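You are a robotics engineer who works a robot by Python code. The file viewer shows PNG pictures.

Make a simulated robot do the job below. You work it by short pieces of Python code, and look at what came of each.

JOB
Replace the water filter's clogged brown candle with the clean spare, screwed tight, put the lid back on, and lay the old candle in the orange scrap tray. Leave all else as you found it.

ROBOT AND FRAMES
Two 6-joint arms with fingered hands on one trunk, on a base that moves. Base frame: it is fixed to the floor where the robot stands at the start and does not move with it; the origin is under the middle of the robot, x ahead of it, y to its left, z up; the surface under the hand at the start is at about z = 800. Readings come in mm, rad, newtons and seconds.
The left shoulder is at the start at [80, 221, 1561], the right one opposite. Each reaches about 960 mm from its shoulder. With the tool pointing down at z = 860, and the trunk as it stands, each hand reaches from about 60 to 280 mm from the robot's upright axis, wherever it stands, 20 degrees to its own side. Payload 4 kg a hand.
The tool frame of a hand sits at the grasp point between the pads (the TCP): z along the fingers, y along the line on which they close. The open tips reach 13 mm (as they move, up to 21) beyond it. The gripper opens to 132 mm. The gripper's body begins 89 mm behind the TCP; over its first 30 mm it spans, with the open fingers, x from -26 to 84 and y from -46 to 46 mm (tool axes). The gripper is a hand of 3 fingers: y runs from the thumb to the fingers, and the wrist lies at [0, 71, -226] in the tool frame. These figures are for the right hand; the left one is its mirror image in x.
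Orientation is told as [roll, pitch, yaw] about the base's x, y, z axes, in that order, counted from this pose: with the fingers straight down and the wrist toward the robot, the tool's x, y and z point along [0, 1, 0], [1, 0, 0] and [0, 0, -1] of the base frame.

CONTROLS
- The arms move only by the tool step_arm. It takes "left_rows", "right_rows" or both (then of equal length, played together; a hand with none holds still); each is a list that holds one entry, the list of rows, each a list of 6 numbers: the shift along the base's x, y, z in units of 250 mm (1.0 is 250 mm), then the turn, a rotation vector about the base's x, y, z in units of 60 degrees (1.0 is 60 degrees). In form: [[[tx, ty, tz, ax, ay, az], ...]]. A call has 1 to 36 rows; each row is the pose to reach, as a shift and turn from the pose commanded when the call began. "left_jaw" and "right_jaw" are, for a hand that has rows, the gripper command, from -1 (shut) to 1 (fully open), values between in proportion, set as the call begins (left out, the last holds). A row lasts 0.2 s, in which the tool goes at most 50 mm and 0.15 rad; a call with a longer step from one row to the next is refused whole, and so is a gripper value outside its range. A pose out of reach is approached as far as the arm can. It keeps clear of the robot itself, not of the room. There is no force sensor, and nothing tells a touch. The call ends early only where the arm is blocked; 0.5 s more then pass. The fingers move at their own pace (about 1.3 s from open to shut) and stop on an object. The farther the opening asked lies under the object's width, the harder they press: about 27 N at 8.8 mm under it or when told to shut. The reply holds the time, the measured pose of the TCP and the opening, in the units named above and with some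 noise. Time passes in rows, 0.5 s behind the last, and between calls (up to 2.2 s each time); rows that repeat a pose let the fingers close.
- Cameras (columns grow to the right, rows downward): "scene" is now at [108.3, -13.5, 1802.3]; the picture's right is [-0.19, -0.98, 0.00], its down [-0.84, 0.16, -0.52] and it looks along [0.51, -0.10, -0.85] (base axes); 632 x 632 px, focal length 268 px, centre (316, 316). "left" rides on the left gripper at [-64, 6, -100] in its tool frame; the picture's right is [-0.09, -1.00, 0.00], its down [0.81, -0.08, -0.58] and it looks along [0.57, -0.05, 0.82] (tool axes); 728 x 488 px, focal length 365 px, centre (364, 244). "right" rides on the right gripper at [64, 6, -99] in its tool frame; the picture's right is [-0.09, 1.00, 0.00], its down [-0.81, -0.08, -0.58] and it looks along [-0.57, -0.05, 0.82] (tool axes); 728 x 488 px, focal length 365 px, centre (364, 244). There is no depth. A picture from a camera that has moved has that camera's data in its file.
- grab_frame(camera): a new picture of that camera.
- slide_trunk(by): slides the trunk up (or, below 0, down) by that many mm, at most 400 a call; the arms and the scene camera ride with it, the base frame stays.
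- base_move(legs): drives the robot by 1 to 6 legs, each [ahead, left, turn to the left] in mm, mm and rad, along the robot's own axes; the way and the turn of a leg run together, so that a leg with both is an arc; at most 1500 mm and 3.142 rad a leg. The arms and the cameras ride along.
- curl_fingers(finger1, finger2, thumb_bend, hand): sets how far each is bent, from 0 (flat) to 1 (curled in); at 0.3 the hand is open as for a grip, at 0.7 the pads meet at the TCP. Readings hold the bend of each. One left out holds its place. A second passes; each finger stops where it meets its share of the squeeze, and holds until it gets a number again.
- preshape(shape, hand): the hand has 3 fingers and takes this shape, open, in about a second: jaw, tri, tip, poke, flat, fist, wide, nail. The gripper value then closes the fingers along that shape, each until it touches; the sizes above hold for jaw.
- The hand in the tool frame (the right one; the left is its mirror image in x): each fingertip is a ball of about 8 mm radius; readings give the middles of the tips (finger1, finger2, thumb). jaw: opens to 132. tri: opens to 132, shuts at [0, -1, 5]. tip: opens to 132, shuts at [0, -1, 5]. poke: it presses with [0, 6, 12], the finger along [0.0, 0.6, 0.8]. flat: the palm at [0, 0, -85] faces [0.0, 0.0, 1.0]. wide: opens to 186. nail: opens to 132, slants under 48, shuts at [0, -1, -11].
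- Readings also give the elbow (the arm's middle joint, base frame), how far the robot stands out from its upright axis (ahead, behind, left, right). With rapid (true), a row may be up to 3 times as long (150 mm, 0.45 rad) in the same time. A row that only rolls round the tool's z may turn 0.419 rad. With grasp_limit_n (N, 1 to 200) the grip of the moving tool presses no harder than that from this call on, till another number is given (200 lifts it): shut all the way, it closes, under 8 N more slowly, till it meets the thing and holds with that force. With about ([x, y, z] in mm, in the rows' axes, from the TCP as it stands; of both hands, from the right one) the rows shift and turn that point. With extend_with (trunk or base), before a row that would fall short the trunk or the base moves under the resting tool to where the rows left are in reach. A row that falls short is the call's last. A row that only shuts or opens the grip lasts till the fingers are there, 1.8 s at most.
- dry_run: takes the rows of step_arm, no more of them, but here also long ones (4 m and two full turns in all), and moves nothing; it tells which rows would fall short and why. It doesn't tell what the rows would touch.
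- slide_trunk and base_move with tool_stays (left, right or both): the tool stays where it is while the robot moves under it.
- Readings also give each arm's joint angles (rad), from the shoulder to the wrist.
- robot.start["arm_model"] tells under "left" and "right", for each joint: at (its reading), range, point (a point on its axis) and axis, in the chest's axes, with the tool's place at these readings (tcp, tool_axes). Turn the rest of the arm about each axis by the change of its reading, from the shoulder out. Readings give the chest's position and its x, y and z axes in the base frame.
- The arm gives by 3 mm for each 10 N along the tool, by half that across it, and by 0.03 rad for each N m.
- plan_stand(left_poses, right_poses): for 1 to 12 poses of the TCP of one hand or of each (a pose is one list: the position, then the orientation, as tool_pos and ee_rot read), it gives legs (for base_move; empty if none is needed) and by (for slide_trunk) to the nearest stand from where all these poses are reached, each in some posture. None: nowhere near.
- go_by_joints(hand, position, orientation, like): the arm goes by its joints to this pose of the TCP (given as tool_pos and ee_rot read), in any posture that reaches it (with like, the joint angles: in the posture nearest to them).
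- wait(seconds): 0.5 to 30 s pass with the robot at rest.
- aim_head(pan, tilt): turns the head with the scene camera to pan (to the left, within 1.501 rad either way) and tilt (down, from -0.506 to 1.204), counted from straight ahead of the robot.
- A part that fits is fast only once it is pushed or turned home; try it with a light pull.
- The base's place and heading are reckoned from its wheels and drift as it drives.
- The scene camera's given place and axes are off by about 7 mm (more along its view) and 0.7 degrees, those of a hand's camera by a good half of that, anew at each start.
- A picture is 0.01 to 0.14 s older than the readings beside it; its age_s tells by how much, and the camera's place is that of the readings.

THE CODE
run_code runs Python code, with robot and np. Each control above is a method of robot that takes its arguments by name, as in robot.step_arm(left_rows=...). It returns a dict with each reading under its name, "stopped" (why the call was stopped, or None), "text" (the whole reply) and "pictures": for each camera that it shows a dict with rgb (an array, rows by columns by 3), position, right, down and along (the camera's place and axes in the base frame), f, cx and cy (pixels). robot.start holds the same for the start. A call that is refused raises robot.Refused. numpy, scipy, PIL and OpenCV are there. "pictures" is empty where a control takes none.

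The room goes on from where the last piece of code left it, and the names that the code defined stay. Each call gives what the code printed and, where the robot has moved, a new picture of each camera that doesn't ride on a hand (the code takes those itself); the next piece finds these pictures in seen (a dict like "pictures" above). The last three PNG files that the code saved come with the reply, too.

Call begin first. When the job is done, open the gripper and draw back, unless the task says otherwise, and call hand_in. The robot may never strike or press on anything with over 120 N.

Request:
begin()

```text
The code runs in /workdir/runs/start0.
clock: 0.0
left_tool_pos: [635.7, 250.3, 985.0]
left_ee_rot: [0.0, 0.001, 0.0]
left_width: 131.7
left_shape: jaw
left_bend: [0.3, 0.3, 0.3]
left_fingertips: [[-11.5, 74.2, 5.6], [11.4, 74.6, 5.2], [0.0, -75.1, 4.5]]
left_joint angles: [0.045, 0.815, 0.0, 0.517, -0.033, -2.026, -0.049]
left_elbow: [382.6, 234.9, 1331.2]
right_tool_pos: [635.3, -246.4, 985.9]
right_ee_rot: [0.0, 0.0, 0.001]
right_width: 132.2
right_shape: jaw
right_bend: [0.3, 0.3, 0.3]
right_fingertips: [[11.9, 74.4, 5.0], [-10.9, 74.5, 4.9], [0.2, -74.4, 3.3]]
right_joint angles: [0.042, 0.815, 0.0, 0.517, -0.03, -2.026, -0.045]
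right_elbow: [381.2, -232.3, 1327.9]
trunk travel left (down, up): [-814.0, 26.0]
robot x, y, heading: [5.9, 2.3, 0.002]
stands out: [762.0, 290.0, 296.0, 295.0]
chest position: [5.0, 1.4, 1563.1]
chest axes: [[1.0, 0.0, -0.0039], [0.0, 1.0, 0.0], [0.0039, 0.0, 1.0]]
head pan, tilt: [-0.187, 1.021]
at 0 s; pictures: scene
```

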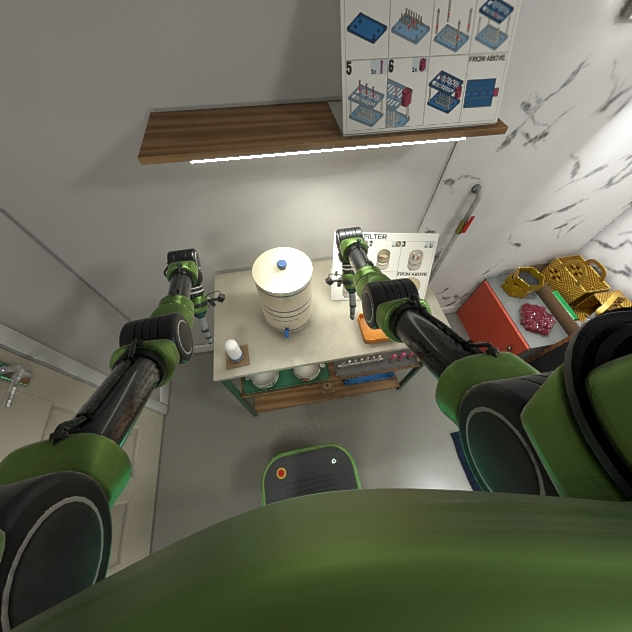

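```python
from PIL import Image
import cv2, json
print(robot.start.keys())
print(robot.start['arm_model'])
def save(p,name,scale=1,crop=None):
    im=Image.fromarray(p['rgb'])
    if crop: im=im.crop(crop)
    if scale!=1: im=im.resize((int(im.width*scale),int(im.height*scale)),Image.LANCZOS)
    im.save(name)
def grab(c):
    r=robot.grab_frame(camera=c)
    return r['pictures'][c]
L=grab('left');R=grab('right');S=grab('scene')
for p in (L,R,S): print({k:v for k,v in p.items() if k!='rgb'})
save(L,'l.png',1.5);save(R,'r.png',1.5);save(S,'s.png',4,(200,210,460,420))
```

```text
dict_keys(['stopped', 'text', 'clock', 'left_tool_pos', 'left_ee_rot', 'left_width', 'left_shape', 'left_bend', 'left_fingertips', 'left_joint angles', 'left_elbow', 'right_tool_pos', 'right_ee_rot', 'right_width', 'right_shape', 'right_bend', 'right_fingertips', 'right_joint angles', 'right_elbow', 'trunk travel left (down, up)', 'robot x, y, heading', 'stands out', 'chest position', 'chest axes', 'head pan, tilt', 'pictures', 'arm_model'])
{'left': {'at': [0.04608, 0.81472, 0.0, 0.51592, -0.03281, -2.02633, -0.04974], 'range': [[-1.8675, 1.8675], [-1.15192, 2.16421], [0.0, 0.0], [0.03491, 2.56563], [-2.86234, 2.86234], [-2.00713, 2.00713], [-3.00197, 3.00197]], 'point': [[73.5, 220.8, 104.0], [73.9, 220.8, 0.4], [156.0, 224.6, -76.4], [373.4, 234.6, -228.1], [470.8, 239.0, -290.6], [696.6, 249.4, -345.1], [651.9, 249.4, -398.9]], 'axis': [[-0.0039, 0.0, 1.0], [0.046, -0.9989, 0.0002], [0.0, 0.0, 0.0], [0.046, -0.9989, 0.0002], [-0.9712, -0.0447, 0.2342], [0.0383, -0.9988, -0.0317], [0.6386, 0.0, 0.7696]], 'slides': [False, False, False, False, False, False, False], 'tcp': [627.2, 249.4, -571.1], 'tool_axes': [[-0.0001, 1.0, 0.0], [1.0, 0.0001, 0.0055], [0.0055, 0.0, -1.0]]}, 'right': {'at': [0.04171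, 0.81524, 0.0, 0.51609, -0.02985, -2.02633, -0.0452], 'range': [[-1.8675, 1.8675], [-1.15192, 2.16421], [0.0, 0.0], [0.03491, 2.56563], [-2.86234, 2.86234], [-2.00713, 2.00713], [-3.00197, 3.00197]], 'point': [[73.5, -220.8, 104.0], [73.9, -220.8, 0.4], [156.1, -224.2, -76.4], [373.6, -233.3, -227.9], [471.0, -237.4, -290.3], [697.0, -246.8, -344.6], [652.3, -246.8, -398.5]], 'axis': [[0.0039, 0.0, -1.0], [-0.0417, -0.9991, -0.0002], [0.0, 0.0, 0.0], [-0.0417, -0.9991, -0.0002], [0.9715, -0.0405, -0.2334], [-0.0348, -0.999, 0.0288], [-0.6379, 0.0, -0.7701]], 'slides': [False, False, False, False, False, False, False], 'tcp': [627.7, -246.8, -570.7], 'tool_axes': [[0.0, 1.0, 0.0], [1.0, 0.0, 0.0063], [0.0063, 0.0, -1.0]]}}
{'position': array([ 640.8,  185.4, 1083.9]), 'right': array([-0.9957, -0.0929,  0.0021]), 'down': array([-0.0747,  0.814 ,  0.576 ]), 'along': array([-0.0552,  0.5733, -0.8174]), 'f': 365.3, 'cx': 364.0, 'cy': 244.0, 'age_s': 0.024}
{'position': array([ 641.3, -184.9, 1083.8]), 'right': array([ 0.9956, -0.0937, -0.0015]), 'down': array([-0.0757, -0.8144,  0.5752]), 'along': array([-0.0551, -0.5725, -0.818 ]), 'f': 365.3, 'cx': 364.0, 'cy': 244.0, 'age_s': 0.052}
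{'position': array([ 108.3,  -13.5, 1802.3]), 'right': array([-1.855e-01, -9.826e-01,  7.000e-04]), 'down': array([-0.8397,  0.1582, -0.5195]), 'along': array([ 0.5103, -0.097 , -0.8545]), 'f': 267.8, 'cx': 316.0, 'cy': 316.0, 'age_s': 0.035}
at 0 s; pictures: l.png, r.png, s.png
```

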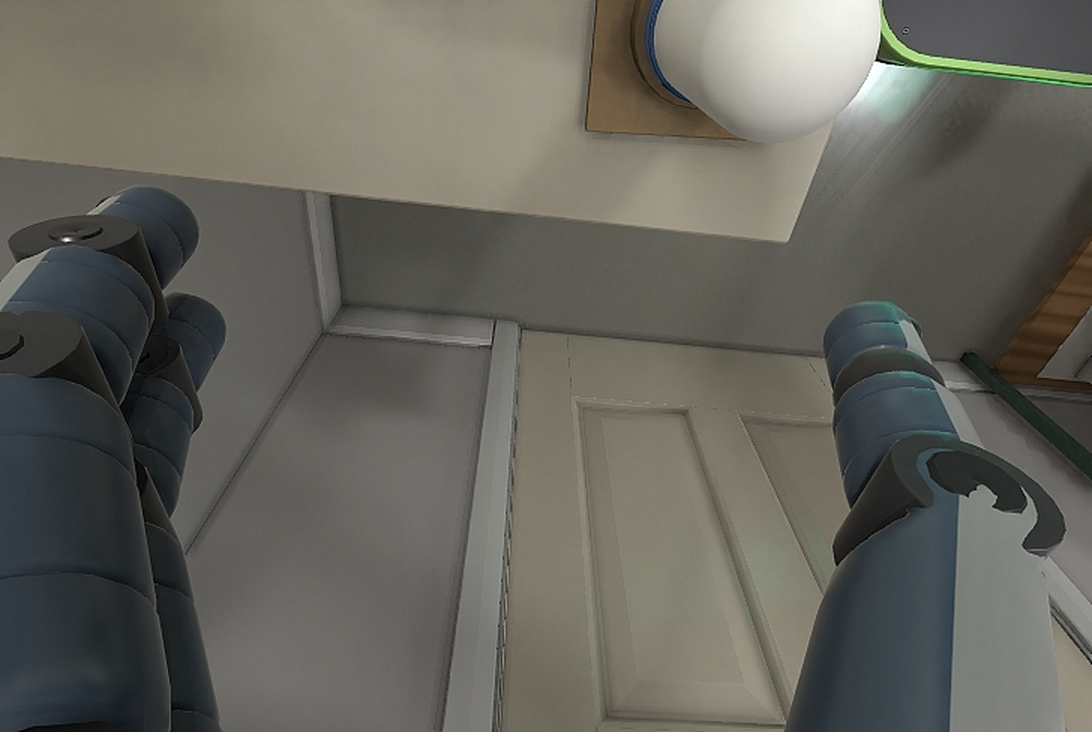

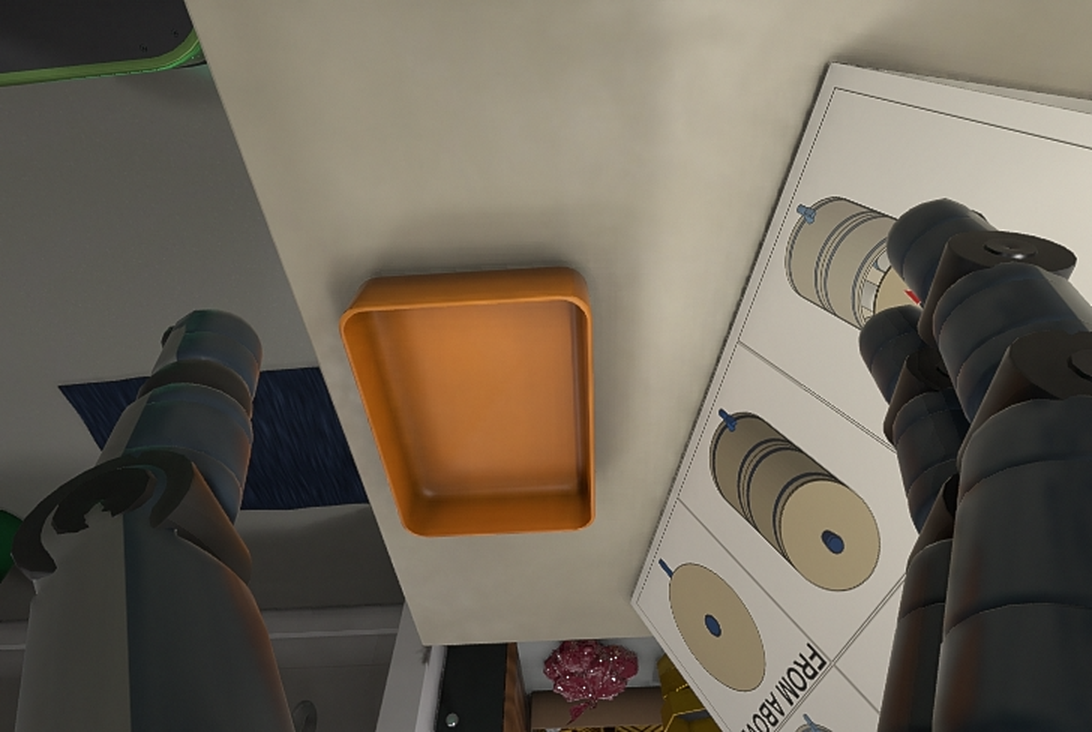

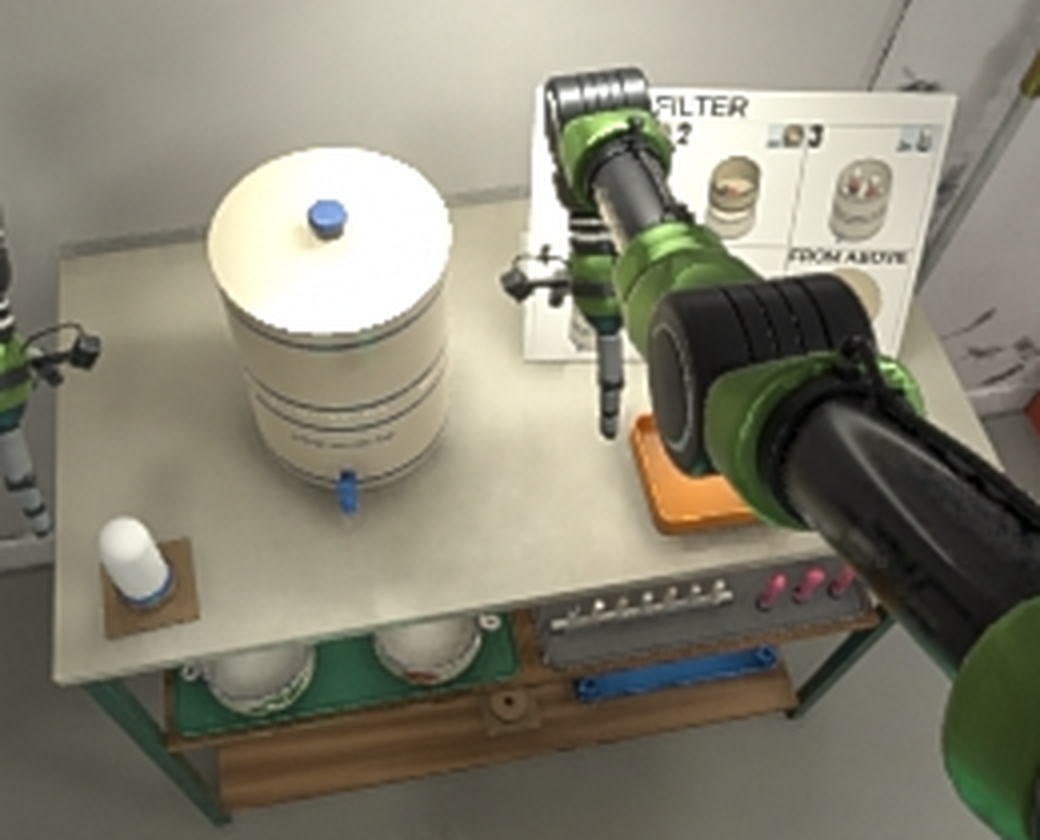

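```python
from scipy.spatial.transform import Rotation as Rot
np.set_printoptions(precision=1,suppress=True)
def ray(p,u,v):
    d=np.array(p['along'])+np.array(p['right'])*(u-p['cx'])/p['f']+np.array(p['down'])*(v-p['cy'])/p['f']
    return np.array(p['position'],float),d/np.linalg.norm(d)
def onz(p,u,v,z):
    o,d=ray(p,u,v); return o+d*(z-o[2])/d[2]
def proj(p,X):
    d=np.array(X,float)-np.array(p['position'])
    z=d@np.array(p['along'])
    return np.stack([p['cx']+p['f']*(d@np.array(p['right']))/z,p['cy']+p['f']*(d@np.array(p['down']))/z],-1)
def tri(obs):
    A=np.zeros((3,3));b=np.zeros(3)
    for p,u,v in obs:
        o,d=ray(p,u,v);M=np.eye(3)-np.outer(d,d);A+=M;b+=M@o
    X=np.linalg.solve(A,b)
    return X,[proj(p,X)-[u,v] for p,u,v in obs]
def s4(u,v): return 200+u/4,210+v/4
for n,(u,v) in dict(tFL=(54,682),tBL=(58,258),tF2=(830,555),cardBL=(524,358),spare=(148,588),tap=(347,515),fbase=(350,490),trayFL=(665,530)).items():
    print(n,onz(S,*s4(u,v),800))
print('corner',onz(L,788/1.5,241/1.5,800), tri([(L,788/1.5,241/1.5),(S,*s4(54,682))]))
print('card',onz(R,833/1.5,63/1.5,800),onz(R,632/1.5,600/1.5,800),tri([(R,833/1.5,63/1.5),(S,*s4(524,358))]))
print('FR',onz(R,423/1.5,644/1.5,800))
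for u,v in [(345,315),(588,300),(592,528),(410,532)]: print('tray',onz(R,u/1.5,v/1.5,830))
for z in (1000,1050,1100,1150): print(z,onz(S,*s4(328,215),z),onz(S,*s4(208,245),z),onz(S,*s4(452,235),z))
```

```text
tFL [496.  310.9 800. ]
tBL [1028.4  311.3  800. ]
tF2 [ 484.2 -464.9  800. ]
cardBL [ 780.6 -210.7  800. ]
spare [576.6 219.4 800. ]
tap [620.5  13.  800. ]
fbase [649.    6.1 800. ]
trayFL [ 542.5 -307.5  800. ]
corner [497.7 289.2 800. ] (array([495.2, 301. , 797.6]), [array([-3. , 12.3]), array([ 2.9, -0. ])])
card [ 768.2 -227.6  800. ] [ 675.4 -648.3  800. ] (array([ 751.5, -212.1,  841. ]), [array([  6.4, -19. ]), array([ 2.2, -0. ])])
FR [ 470.2 -705.5  800. ]
tray [ 520.9 -319.6  830. ]
tray [ 650.  -322.6  830. ]
tray [ 643.7 -506.5  830. ]
tray [ 513.  -498.9  830. ]
1000 [ 851.4  -16.8 1000. ] [ 834.4  102.9 1000. ] [ 803.  -133.3 1000. ]
1050 [ 805.1  -16.6 1050. ] [ 789.2   95.6 1050. ] [ 759.7 -125.8 1050. ]
1100 [ 758.8  -16.4 1100. ] [ 743.9   88.4 1100. ] [ 716.4 -118.4 1100. ]
1150 [ 712.5  -16.2 1150. ] [ 698.7   81.1 1150. ] [ 673.1 -110.9 1150. ]
at 0 s; pictures: none, as the robot has not moved
```

```python
R0=np.array([[0,1,0],[1,0,0],[0,0,-1.]]).T
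def Rof(rpy): return Rot.from_euler('xyz',rpy).as_matrix()@R0
def rpyof(Rm): return Rot.from_matrix(Rm@R0.T).as_euler('xyz')
D=np.pi/180
ST=dict(robot.start)
def upd(r):
    for k,v in r.items():
        if k not in('pictures',): ST[k]=v
    if r.get('stopped'): print('STOPPED:',r['stopped'])
    return r
def pose(h): return np.array(ST[h+'_tool_pos'],float),Rof(ST[h+'_ee_rot'])
def show(h=None):
    for hh in ([h] if h else ['left','right']):
        print(hh,'pos',np.round(ST[hh+'_tool_pos'],1),'rpy',np.round(np.array(ST[hh+'_ee_rot'])/D,1),'w',ST[hh+'_width'],'q',[round(float(x),2) for x in ST[hh+'_joint angles']],'t',ST['clock'])
def mkrows(dp,rv,step=40,astep=0.13,n=None):
    dp=np.array(dp,float);rv=np.array(rv,float)
    if n is None: n=int(max(1,np.ceil(np.linalg.norm(dp)/step),np.ceil(np.linalg.norm(rv)/astep)))
    return [list(np.r_[dp*(i/n)/250,rv*(i/n)/(60*D)]) for i in range(1,n+1)]
def rel(h,dp=(0,0,0),rv=(0,0,0),step=40,astep=0.13,jaw=None,hold=0,**kw):
    dp=np.array(dp,float);rv=np.array(rv,float)
    n=int(max(1,np.ceil(np.linalg.norm(dp)/step),np.ceil(np.linalg.norm(rv)/astep)))
    k=int(np.ceil(n/(36-hold)))
    for i in range(k):
        rows=mkrows(dp/k,rv/k,step,astep)
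        rows+= [rows[-1]]*hold if i==k-1 else []
        a={h+'_rows':[[[float(x) for x in r] for r in rows]]}
        if jaw is not None: a[h+'_jaw']=float(jaw)
        r=upd(robot.step_arm(**a,**kw))
        if r.get('stopped'): print(r['text'][:600]); break
    return r
def delta(h,p,Rm):
    p0,Rc=pose(h)
    return np.array(p,float)-p0,Rot.from_matrix(Rm@Rc.T).as_rotvec()
def goto(h,p,rpy=None,Rm=None,**kw):
    if Rm is None: Rm=pose(h)[1] if rpy is None else Rof(np.array(rpy)*D)
    dp,rv=delta(h,p,Rm)
    return rel(h,dp,rv,**kw)
def dry(h,p,rpy=None,Rm=None):
    if Rm is None: Rm=pose(h)[1] if rpy is None else Rof(np.array(rpy)*D)
    dp,rv=delta(h,p,Rm)
    rows=mkrows(dp,rv,n=12)
    r=robot.dry_run(**{h+'_rows':[[[float(x) for x in r] for r in rows]]})
    print(r['text'][:700]); return r
Rt=Rot.from_euler('y',-15*D).as_matrix()@Rof([0,0,78*D])
print(rpyof(Rt)/D)
r=dry('right',[540,-330,1120],Rm=Rt)
```

```text
[-14.7  -3.1  78.4]
right hand would fall short: row 1, 2, 3, 4, 5, 6, 7, 8, 9, 10, 11, 12 (row 1: joint 5 at its end (1 is at the shoulder); short by 15.0 mm and 0.105 rad; another posture of the arm reaches the last pose; with extend_with the robot looks for a place from which the rows are in reach)
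right fingertips at the last pose, as now bent (base frame): [[542.0, -255.0, 1117.0], [565.0, -260.0, 1124.0], [523.0, -404.0, 1113.0]]
at 0 s; pictures: scene
```

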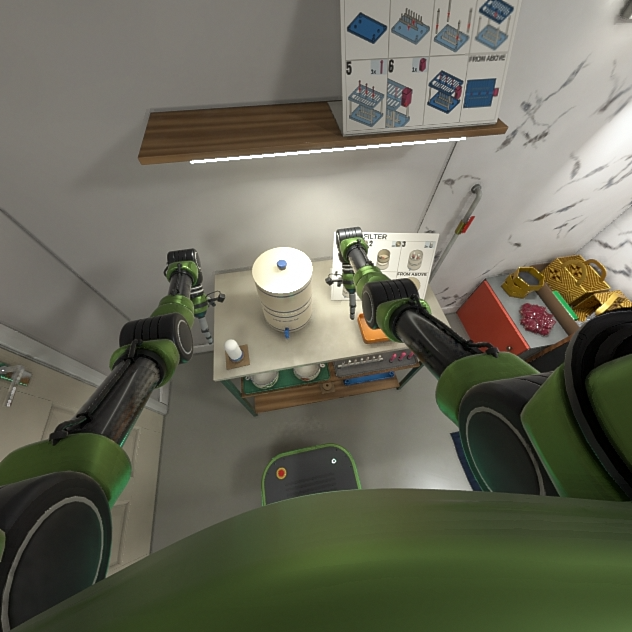

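```python
from scipy.optimize import least_squares
AM=robot.start['arm_model']
IDX=[0,1,3,4,5,6]
def rodr(a,t):
    a=a/np.linalg.norm(a);K=np.array([[0,-a[2],a[1]],[a[2],0,-a[0]],[-a[1],a[0],0]])
    return np.eye(3)+np.sin(t)*K+(1-np.cos(t))*K@K
def chest():
    return np.array(ST['chest position'],float),np.array(ST['chest axes'],float).T
def fk(h,q,ch=None,pts=False):
    m=AM[h];Rm=np.eye(3);t=np.zeros(3);P=[];A=[]
    for i in IDX:
        a=np.array(m['axis'][i],float);p=np.array(m['point'][i],float)
        P.append(Rm@p+t);A.append(Rm@a)
        Ri=rodr(a,q[i]-m['at'][i]);t=t+Rm@(p-Ri@p);Rm=Rm@Ri
    c,Rc=ch if ch is not None else chest()
    X=c+Rc@(Rm@np.array(m['tcp'])+t);RR=Rc@Rm@np.array(m['tool_axes']).T
    if pts: return X,RR,np.array([c+Rc@p for p in P]),np.array([Rc@a for a in A])
    return X,RR
def ik1(h,p,Rm,q0,ch=None,it=40):
    q=np.array(q0,float)
    for k in range(it):
        X,RR,P,A=fk(h,q,ch,True)
        e=np.r_[(p-X)/300,Rot.from_matrix(Rm@RR.T).as_rotvec()]
        if np.linalg.norm(e)<1e-4: return q,True
        J=np.array([np.r_[np.cross(A[i],X-P[i])/300,A[i]] for i in range(6)]).T
        dq=J.T@np.linalg.solve(J@J.T+1e-4*np.eye(6),e)
        s=np.abs(dq).max()
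        if s>0.5: dq*=0.5/s
        q[IDX]+=dq
    return q,False
def margin(h,q):
    r=np.array(AM[h]['range'])[IDX];qq=np.array(q)[IDX]
    return np.minimum(qq-r[:,0],r[:,1]-qq)
def iks(h,p,Rm,ch=None,tol=-0.0):
    out=[]
    for q4,q5,q6 in [(0,-1,0),(0,1,0),(0,-1,3),(0,1,3),(1.5,1,1.5),(-1.5,1,-1.5),(1.5,-1,-1.5),(-1.5,-1,1.5)]:
        q,ok=ik1(h,np.array(p,float),Rm,[0,0.5,0,1.0,q4,q5,q6],ch)
        q=(q+np.pi)%(2*np.pi)-np.pi
        if ok and margin(h,q).min()>tol and not any(np.abs(q-o).max()<0.05 for o in out): out.append(q)
    return out
def fq(q): return '['+' '.join('%5.2f'%q[i] for i in IDX)+']'
print(fk('right',ST['right_joint angles']))
import time;t0=time.time()
for yaw in range(-180,180,30):
    print(yaw,[fq(q) for q in iks('right',[600,-250,1100],Rof([0,0,yaw*D]))])
print(time.time()-t0)
```

```text
(array([ 630.7, -245.6,  990. ]), array([[ 0.,  1.,  0.],
       [ 1., -0., -0.],
       [-0.,  0., -1.]]))
-180 []
-150 ['[ 0.14  0.28  1.74  0.41 -1.44  2.54]', '[ 0.14  0.28  1.74 -2.73  1.44 -0.60]']
-120 ['[ 0.19  0.35  1.63  0.66 -1.68  2.08]', '[ 0.19  0.35  1.63 -2.49  1.68 -1.06]']
-90 ['[ 0.19  0.45  1.48  0.75 -1.96  1.67]', '[ 0.19  0.45  1.48 -2.39  1.96 -1.48]']
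-60 []
-30 []
0 []
30 []
60 []
90 ['[-0.08  0.43  1.51 -0.74 -1.90 -1.76]', '[-0.08  0.43  1.51  2.40  1.90  1.38]']
120 ['[-0.06  0.33  1.66 -0.61 -1.62 -2.18]', '[-0.06  0.33  1.66  2.53  1.62  0.96]']
150 ['[-0.01  0.27  1.75 -0.34 -1.40 -2.66]', '[-0.01  0.27  1.75  2.80  1.40  0.48]']
1.2250211238861084
at 0 s; pictures: none, as the robot has not moved
```

```python
def chk(h,way,q=None,ch=None,n=10,verbose=True):
    q=np.array(ST[h+'_joint angles'] if q is None else q,float)
    p0,Rc=fk(h,q,ch);worst=9
    for p,Rm in way:
        p=np.array(p,float);rv=Rot.from_matrix(Rm@Rc.T).as_rotvec();mm=np.full(6,9.);allok=True
        for i in range(1,n+1):
            q,ok=ik1(h,p0+(p-p0)*i/n,Rot.from_rotvec(rv*i/n).as_matrix()@Rc,q,ch);allok&=ok
            mm=np.minimum(mm,margin(h,q))
        if verbose: print(np.round(p),allok,fq(q),'min margin %.2f j%d'%(mm.min(),mm.argmin()+1))
        worst=min(worst,mm.min() if allok else -9)
        p0,Rc=p,Rm
    return q,worst
def Ry(a): return Rot.from_euler('y',a*D).as_matrix()
def Rx(a): return Rot.from_euler('x',a*D).as_matrix()
def Rz(a): return Rot.from_euler('z',a*D).as_matrix()
chk('right',[([600,-260,1000],Ry(-20)@R0),([560,-330,1100],Ry(-25)@Rz(40)@R0),([540,-360,1120],Rz(-12)@Ry(-20)@Rz(90)@R0)])
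```

```text
[ 600. -260. 1000.] True [ 0.08  0.36  1.35 -0.03 -2.06 -0.09] min margin -0.10 j5
[ 560. -330. 1100.] True [ 0.15  0.22  1.83 -0.50 -2.05 -0.98] min margin -0.11 j5
[ 540. -360. 1120.] True [ 0.14  0.13  1.95 -0.73 -1.74 -1.63] min margin -0.02 j5
at 0 s; pictures: none, as the robot has not moved
```

```python
W=[([620,-260,990],Ry(-25)@R0),([580,-300,1060],Ry(-38)@Rz(30)@R0),([560,-360,1120],Rz(-12)@Ry(-25)@Rz(90)@R0)]
q,w=chk('right',W)
if w>-0.03:
    for p,Rm in W:
        goto('right',p,Rm=Rm);show('right')
    R=grab('right');save(R,'r.png',2)
```

```text
[ 620. -260.  990.] True [ 0.08  0.36  1.32 -0.02 -1.94 -0.08] min margin -0.07 j5
[ 580. -300. 1060.] True [ 0.11  0.11  1.81 -0.33 -1.83 -0.62] min margin 0.06 j5
[ 560. -360. 1120.] True [ 0.13  0.13  1.93 -0.73 -1.66 -1.55] min margin 0.17 j5
at 0 s; pictures: none, as the robot has not moved
```

```python
def play(h,poses,ref,jaw=None,**kw):
    # poses: list of (p,R) in model space; ref: model pose equal to the present command
    r=None
    for s in range(0,len(poses),36):
        ch_=poses[s:s+36]
        rows=[[float(x) for x in np.r_[(p-ref[0])/250,Rot.from_matrix(Rm@ref[1].T).as_rotvec()/(60*D)]] for p,Rm in ch_]
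        a={h+'_rows':[rows]}
        if jaw is not None: a[h+'_jaw']=float(jaw)
        r=upd(robot.step_arm(**a,**kw))
        if r.get('stopped'): print(r['text'][:600]);break
        ref=ch_[-1]
    return r
def jpath(h,qs,step=35,astep=0.12):
    q0=np.array(ST[h+'_joint angles'],float);out=[]
    for q1 in qs:
        q1=np.array(q1,float)
        n=2
        while True:
            P=[fk(h,q0+(q1-q0)*i/n) for i in range(n+1)]
            m=max(max(np.linalg.norm(P[i+1][0]-P[i][0])/step,np.linalg.norm(Rot.from_matrix(P[i+1][1]@P[i][1].T).as_rotvec())/astep) for i in range(n))
            if m<=1:break
            n=int(np.ceil(n*m))+ (1 if m<1.05 else 0)
        out+=P[1:];q0=q1
    return out
def jgo(h,qs,go=True,**kw):
    P=jpath(h,qs,**kw)
    if not go:
        for p,Rm in P[::2]+[P[-1]]: print(np.round(p),np.round(rpyof(Rm)/D))
        return
    return play(h,P,fk(h,ST[h+'_joint angles']))
jgo('right',[q],go=False)
```

```text
[ 642. -252.  988.] [ 1. -4.  5.]
[ 656. -264.  991.] [ -1. -12.  16.]
[ 661. -278. 1002.] [ -4. -17.  29.]
[ 655. -293. 1019.] [-10. -19.  42.]
[ 640. -310. 1042.] [-16. -17.  54.]
[ 615. -328. 1069.] [-21. -12.  65.]
[ 580. -349. 1102.] [-24.  -4.  74.]
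[ 560. -360. 1120.] [-25.  -0.  78.]
at 0 s; pictures: none, as the robot has not moved
```

```python
jgo('right',[q]);show('right')
R=grab('right');save(R,'r.png',2)
```

```text
right pos [ 562.2 -360.6 1116.3] rpy [-25.    0.3  78.2] w 132.2 q [0.13, 0.12, 0.0, 1.94, -0.73, -1.66, -1.55] t 4.2
at 4 s; pictures: scene, r.png
```

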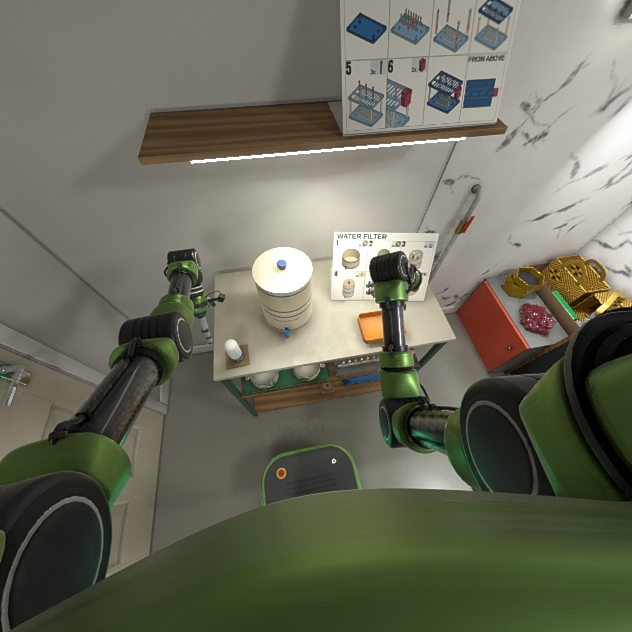

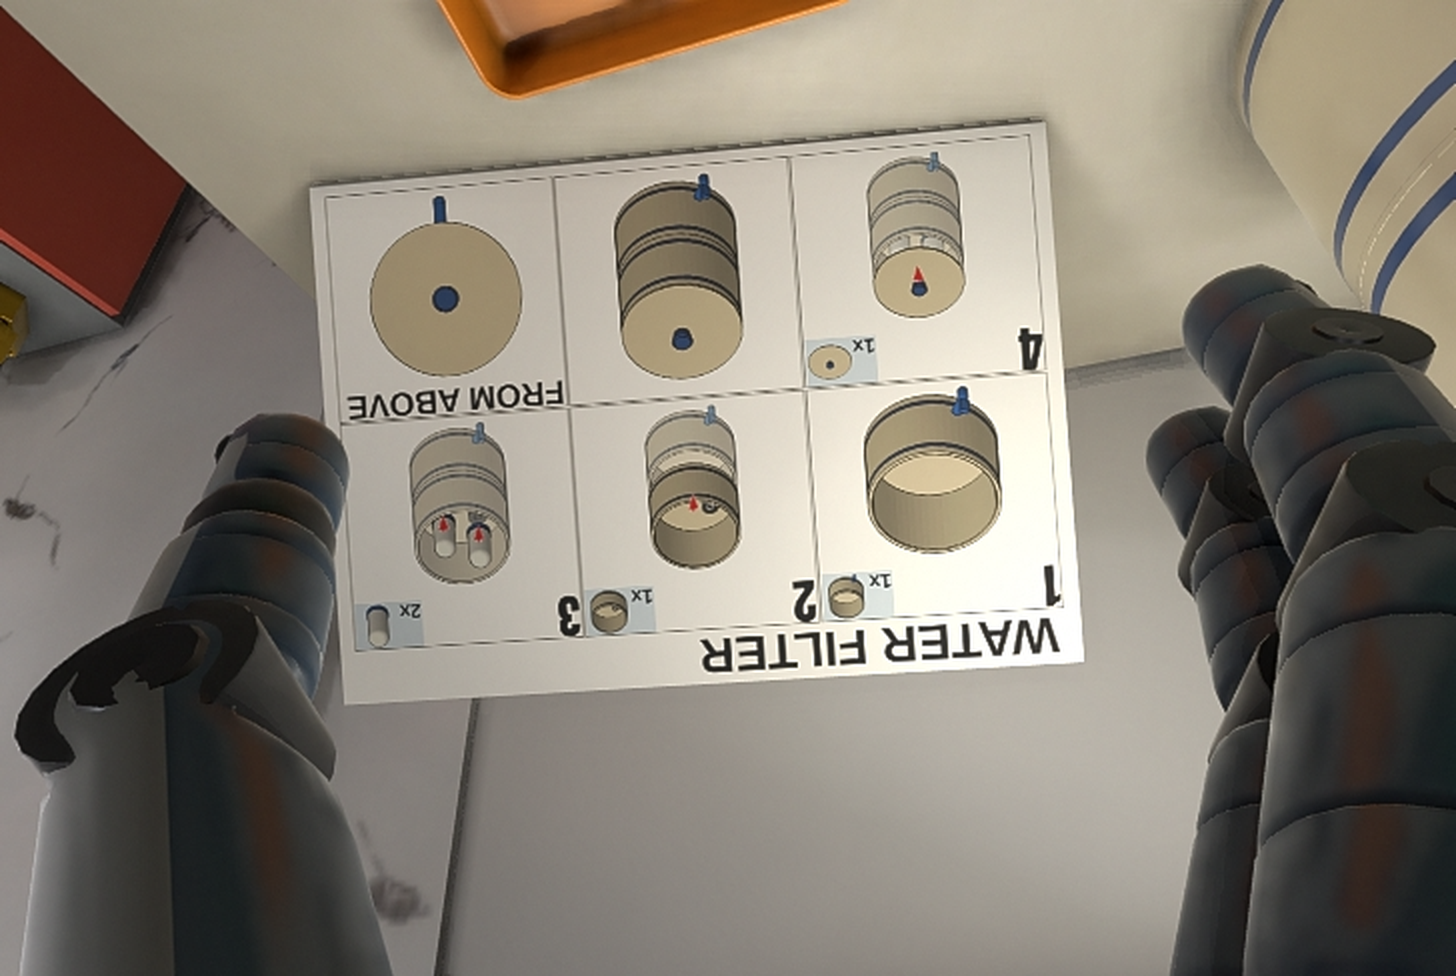

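```python
def avg(c,n=4):
    ps=[grab(c) for i in range(n)]
    p=dict(ps[0]);p['rgb']=np.clip(np.mean([x['rgb'].astype(float) for x in ps],0)+.5,0,255).astype(np.uint8)
    for k in('position','right','down','along'): p[k]=np.mean([x[k] for x in ps],0)
    return p
R=avg('right');Rcard=R
im=Image.fromarray(R['rgb']).crop((150,50,550,360)).rotate(180);im.resize((1600,1240),Image.LANCZOS).save('r.png')
print(ST['clock'])
```

```text
4.2
at 4 s; pictures: r.png
```

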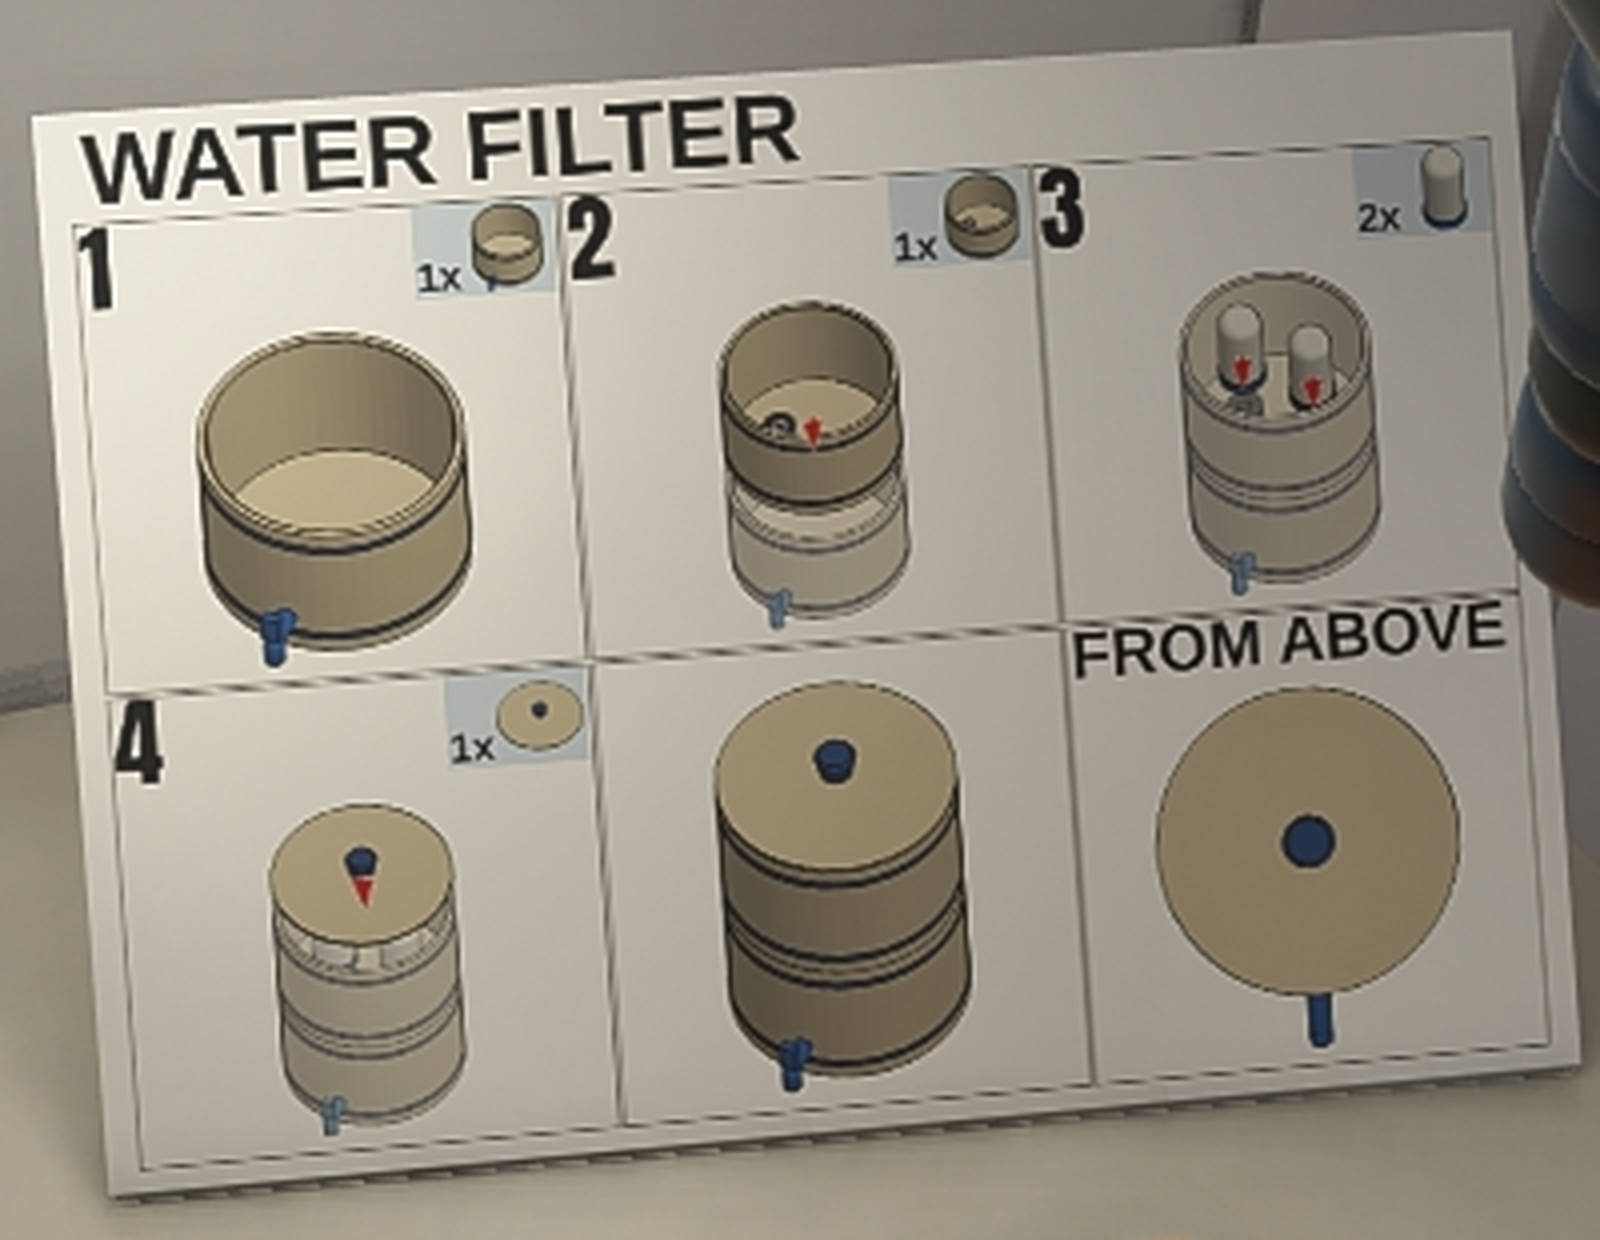

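```python
def yawranges(h,p,ch=None,tol=0.03,stepd=10):
    res=[];seeds=[]
    for y0 in (-130,130,0):
        for q in iks(h,p,Rof([0,0,y0*D]),ch,tol): seeds.append((y0,q))
    for y0,q0 in seeds:
        lim=[]
        for s in(-1,1):
            q=q0.copy();y=y0
            while abs(y-y0)<400:
                q2,ok=ik1(h,np.array(p,float),Rof([0,0,(y+s*stepd)*D]),q,ch)
                if not ok or margin(h,q2).min()<tol:break
                q=q2;y+=s*stepd
            lim.append(y)
        t=(lim[0],lim[1],'q5%+d'%np.sign(q0[5]))
        if t not in res: res.append(t)
    return res
for x in (450,550,650,740):
    for z in (1040,1170):
        print(x,z,yawranges('right',[x,-100,z]))
for x in (450,550,650,740):
    for z in (900,):
        print(x,z,yawranges('right',[x,-100,z]))
```

```text
450 1040 [(-150, -70, 'q5-1'), (-130, -70, 'q5+1'), (110, 190, 'q5-1'), (110, 170, 'q5+1')]
450 1170 [(-150, -100, 'q5-1'), (-130, -100, 'q5+1')]
550 1040 [(-150, -70, 'q5-1'), (-140, -70, 'q5+1'), (100, 180, 'q5-1'), (100, 170, 'q5+1')]
550 1170 [(-150, -90, 'q5-1'), (-140, -90, 'q5+1'), (120, 180, 'q5-1'), (120, 170, 'q5+1')]
650 1040 [(-160, -50, 'q5-1'), (-140, -50, 'q5+1'), (70, 180, 'q5-1'), (70, 160, 'q5+1')]
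650 1170 [(-150, -80, 'q5-1'), (-140, -80, 'q5+1'), (110, 180, 'q5-1'), (110, 160, 'q5+1')]
740 1040 [(-160, -100, 'q5-1'), (-140, -100, 'q5+1'), (120, 180, 'q5-1'), (120, 160, 'q5+1')]
740 1170 [(-160, -60, 'q5-1'), (-140, -60, 'q5+1'), (80, 180, 'q5-1'), (80, 160, 'q5+1')]
450 900 [(-150, -40, 'q5-1'), (-140, -40, 'q5+1'), (70, 190, 'q5-1'), (70, 180, 'q5+1')]
550 900 [(-150, 180, 'q5-1'), (-140, -20, 'q5+1'), (50, 170, 'q5+1')]
650 900 [(-160, -90, 'q5-1'), (-150, -90, 'q5+1'), (120, 180, 'q5-1'), (120, 170, 'q5+1')]
740 900 []
at 4 s; pictures: none, as the robot has not moved
```

```python
S0=avg('scene')
r=upd(robot.base_move(legs=[[110,0,0]]));print(r['text'])
S1=avg('scene')
save(S0,'s0.png',3,(120,60,540,420));save(S1,'s1.png',3,(120,60,540,420))
```

```text
clock: 6.4
left_tool_pos: [746.8, 248.7, 984.2]
left_ee_rot: [0.0, 0.001, 0.0]
left_width: 131.7
left_shape: jaw
left_bend: [0.3, 0.3, 0.3]
left_fingertips: [[-11.5, 74.2, 5.6], [11.4, 74.6, 5.2], [0.0, -75.1, 4.5]]
left_joint angles: [0.045, 0.822, 0.0, 0.499, -0.033, -2.019, -0.049]
left_elbow: [492.8, 234.2, 1335.4]
right_tool_pos: [671.9, -361.5, 1117.6]
right_ee_rot: [-0.439, 0.004, 1.361]
right_width: 132.2
right_shape: jaw
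right_bend: [0.3, 0.3, 0.3]
right_fingertips: [[11.9, 74.4, 5.0], [-10.9, 74.5, 4.9], [0.2, -74.4, 3.3]]
right_joint angles: [0.127, 0.12, 0.0, 1.944, -0.735, -1.658, -1.553]
right_elbow: [272.3, -230.7, 1194.8]
trunk travel left (down, up): [-814.0, 26.0]
robot x, y, heading: [112.9, 0.3, -0.002]
stands out: [761.0, 290.0, 296.0, 449.0]
chest position: [115.8, -0.5, 1561.7]
chest axes: [[1.0, -0.0009, -0.0021], [0.0009, 1.0, 0.0], [0.0021, 0.0, 1.0]]
head pan, tilt: [-0.187, 1.021]
at 6 s; pictures: scene, s0.png, s1.png
```

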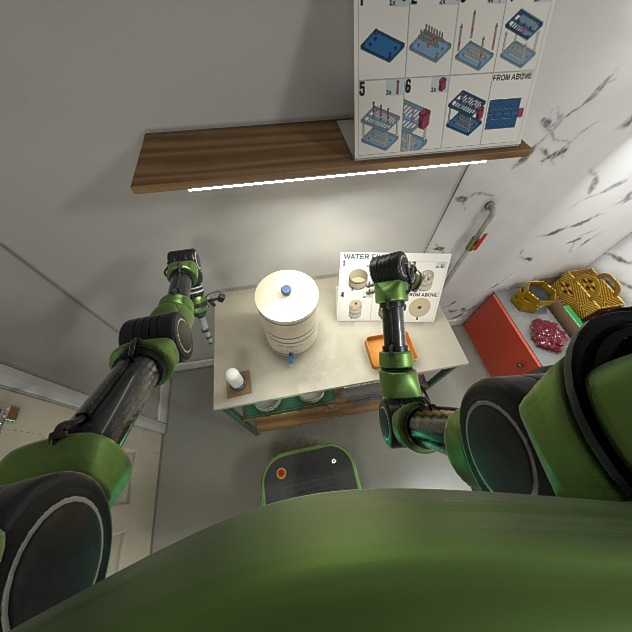

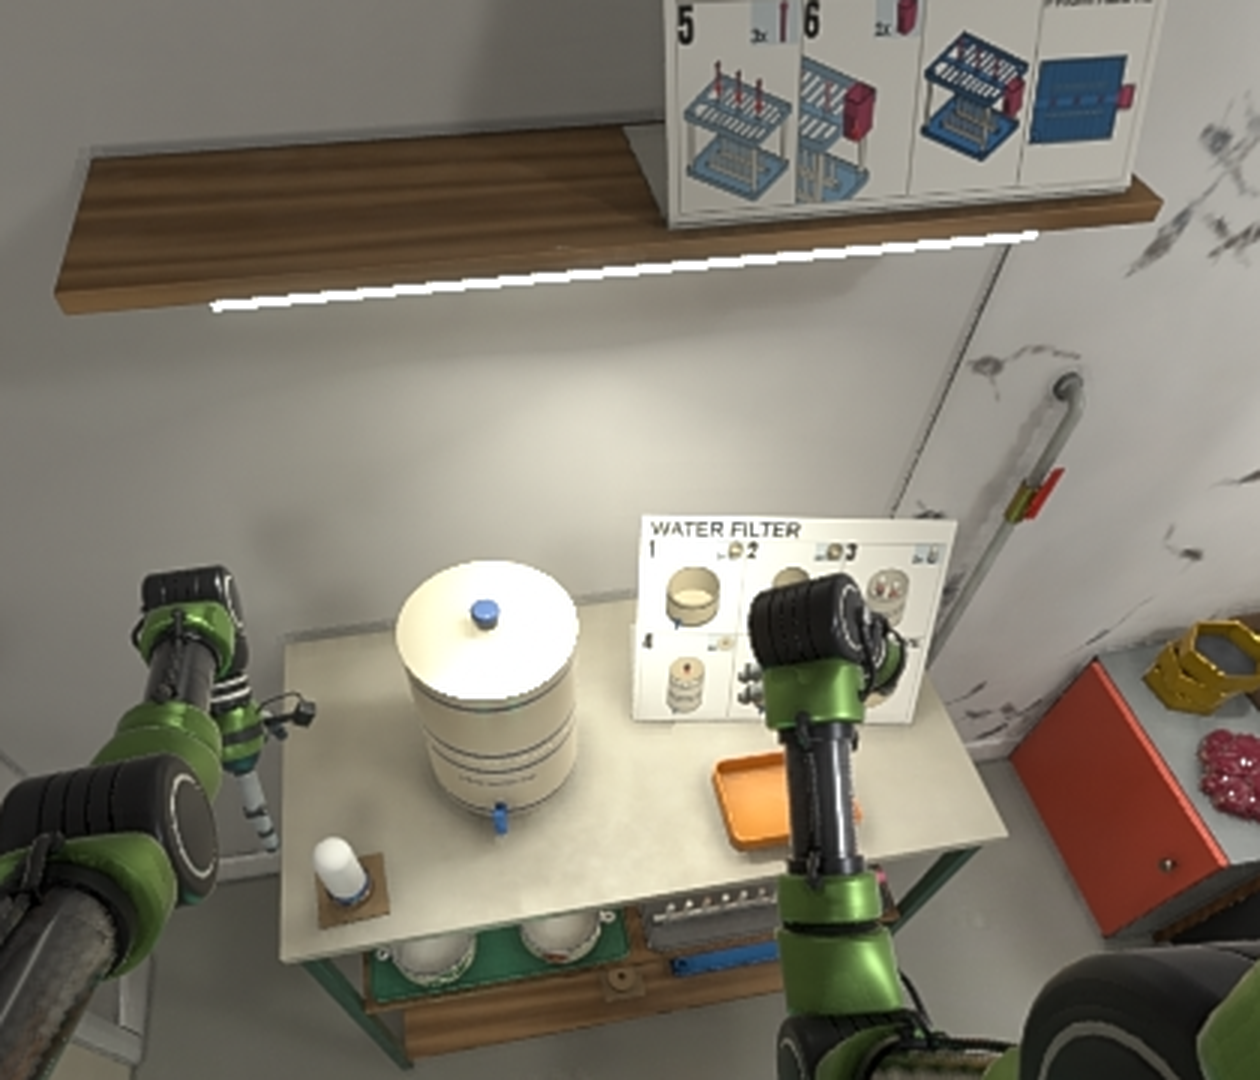

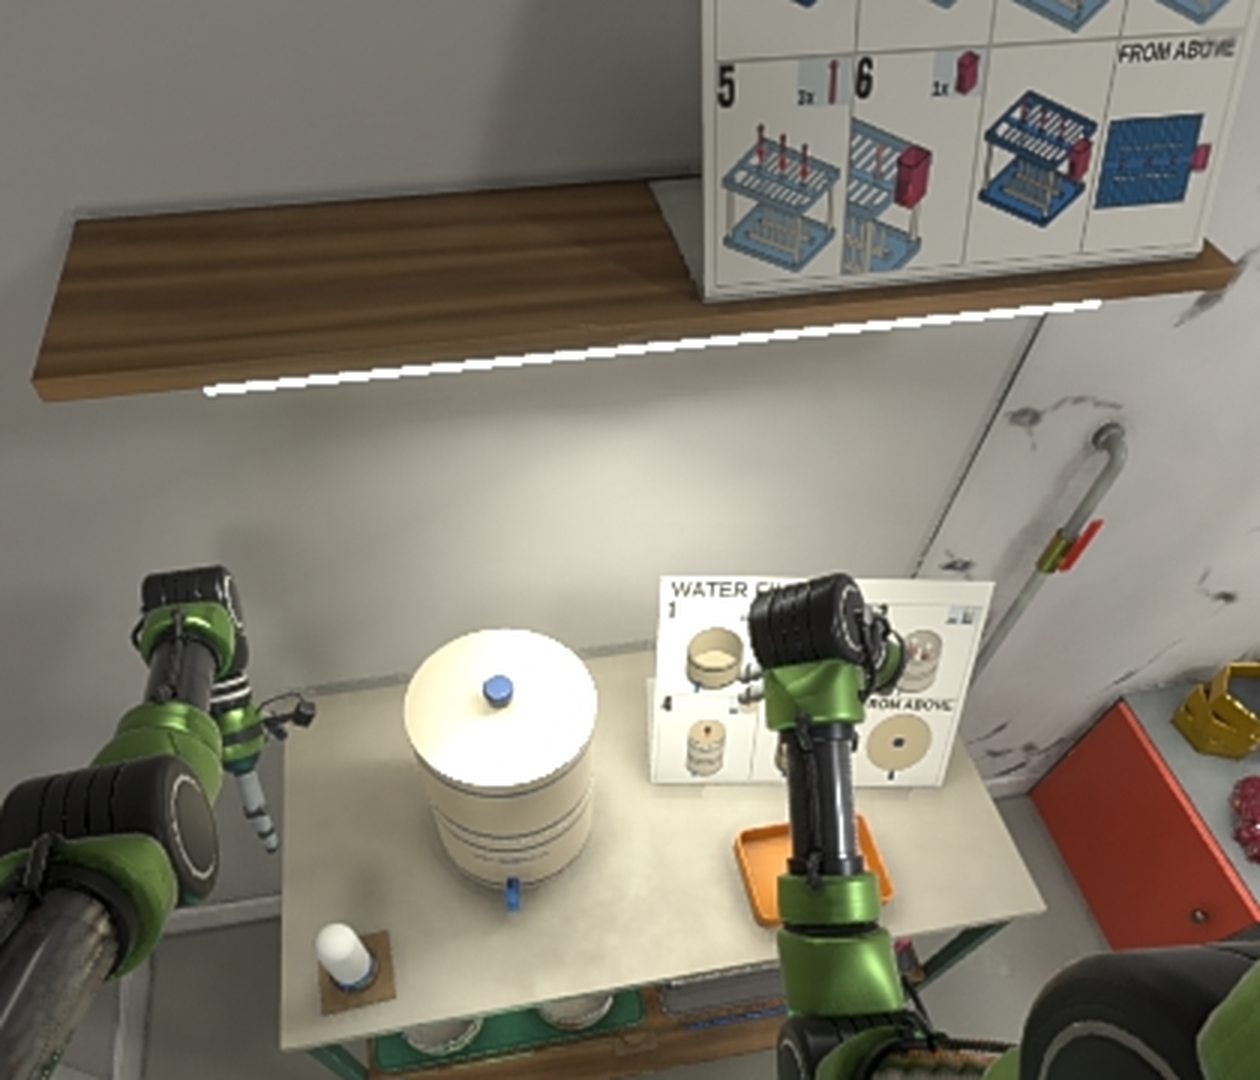

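```python
def s3(u,v): return 120+u/3,60+v/3
for n,a,b in [('shelfFLtop',(56,293),(33,381)),('shelfFLbot',(65,314),(44,402)),('shelfBL',(91,158),(77,221)),('shelfFR',(1163,202),(1239,268)),('led',(212,307),(205,391)),('knob',(485,610),(498,687)),('cardTL',(643,516),(661,576)),('tableFL',(279,961),(280,1048)),('sparetop',(332,852),(335,940))]:
    X,e=tri([(S0,*s3(*a)),(S1,*s3(*b))]);print(n,X,e)
print(tri([(S0,*s3(643,516)),(S1,*s3(661,576)),(Rcard,1084/2,661/2)]))
Wp=[([640,-300,1180],Ry(-10)@Rz(120)@R0),([660,-220,1200],Rz(160)@R0)]
chk('right',Wp)
```

```text
shelfFLtop [ 802.2  269.2 1465.6] [array([0.3, 0.1]), array([-0.3, -0.1])]
shelfFLbot [ 803.6  271.5 1448.9] [array([0.4, 0.2]), array([-0.4, -0.1])]
shelfBL [1031.6  271.5 1465.2] [array([0.6, 0.3]), array([-0.6, -0.3])]
shelfFR [ 787.8 -654.  1460.5] [array([ 0.1, -0.2]), array([-0.1,  0.1])]
led [ 807.2  162.6 1441.6] [array([0.2, 0.1]), array([-0.2, -0.1])]
knob [ 751.8  -15.9 1109.6] [array([ 0.1, -0. ]), array([-0.1,  0. ])]
cardTL [ 932.7 -245.  1053.1] [array([-0.1,  0. ]), array([ 0.1, -0.1])]
tableFL [508.1 321.4 770.2] [array([ 0.3, -0. ]), array([-0.3,  0.1])]
sparetop [575.8 212.2 919. ] [array([ 0.1, -0. ]), array([-0.1,  0. ])]
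(array([ 930.4, -246.4, 1057.8]), [array([ 0.4, -0.5]), array([ 0.7, -0.6]), array([ 3.8, -3.6])])
[ 640. -300. 1180.] True [ 0.05  0.15  2.14 -0.57 -1.68 -2.33] min margin 0.33 j5
[ 660. -220. 1200.] True [-0.06  0.27  2.09 -0.26 -1.70 -2.85] min margin 0.15 j6
at 6 s; pictures: none, as the robot has not moved
```

```python
for p,Rm in Wp:
    goto('right',p,Rm=Rm);show('right')
RA=avg('right');save(RA,'r.png',2)
```

```text
right pos [ 642.5 -301.6 1181.1] rpy [ -8.7   4.8 119.7] w 132.2 q [0.05, 0.15, 0.0, 2.16, -0.56, -1.69, -2.34] t 8.1
right pos [ 658.8 -216.9 1197.3] rpy [  0.1   0.3 160. ] w 132.2 q [-0.07, 0.25, 0.0, 2.12, -0.27, -1.7, -2.85] t 9.9
at 10 s; pictures: scene, r.png
```

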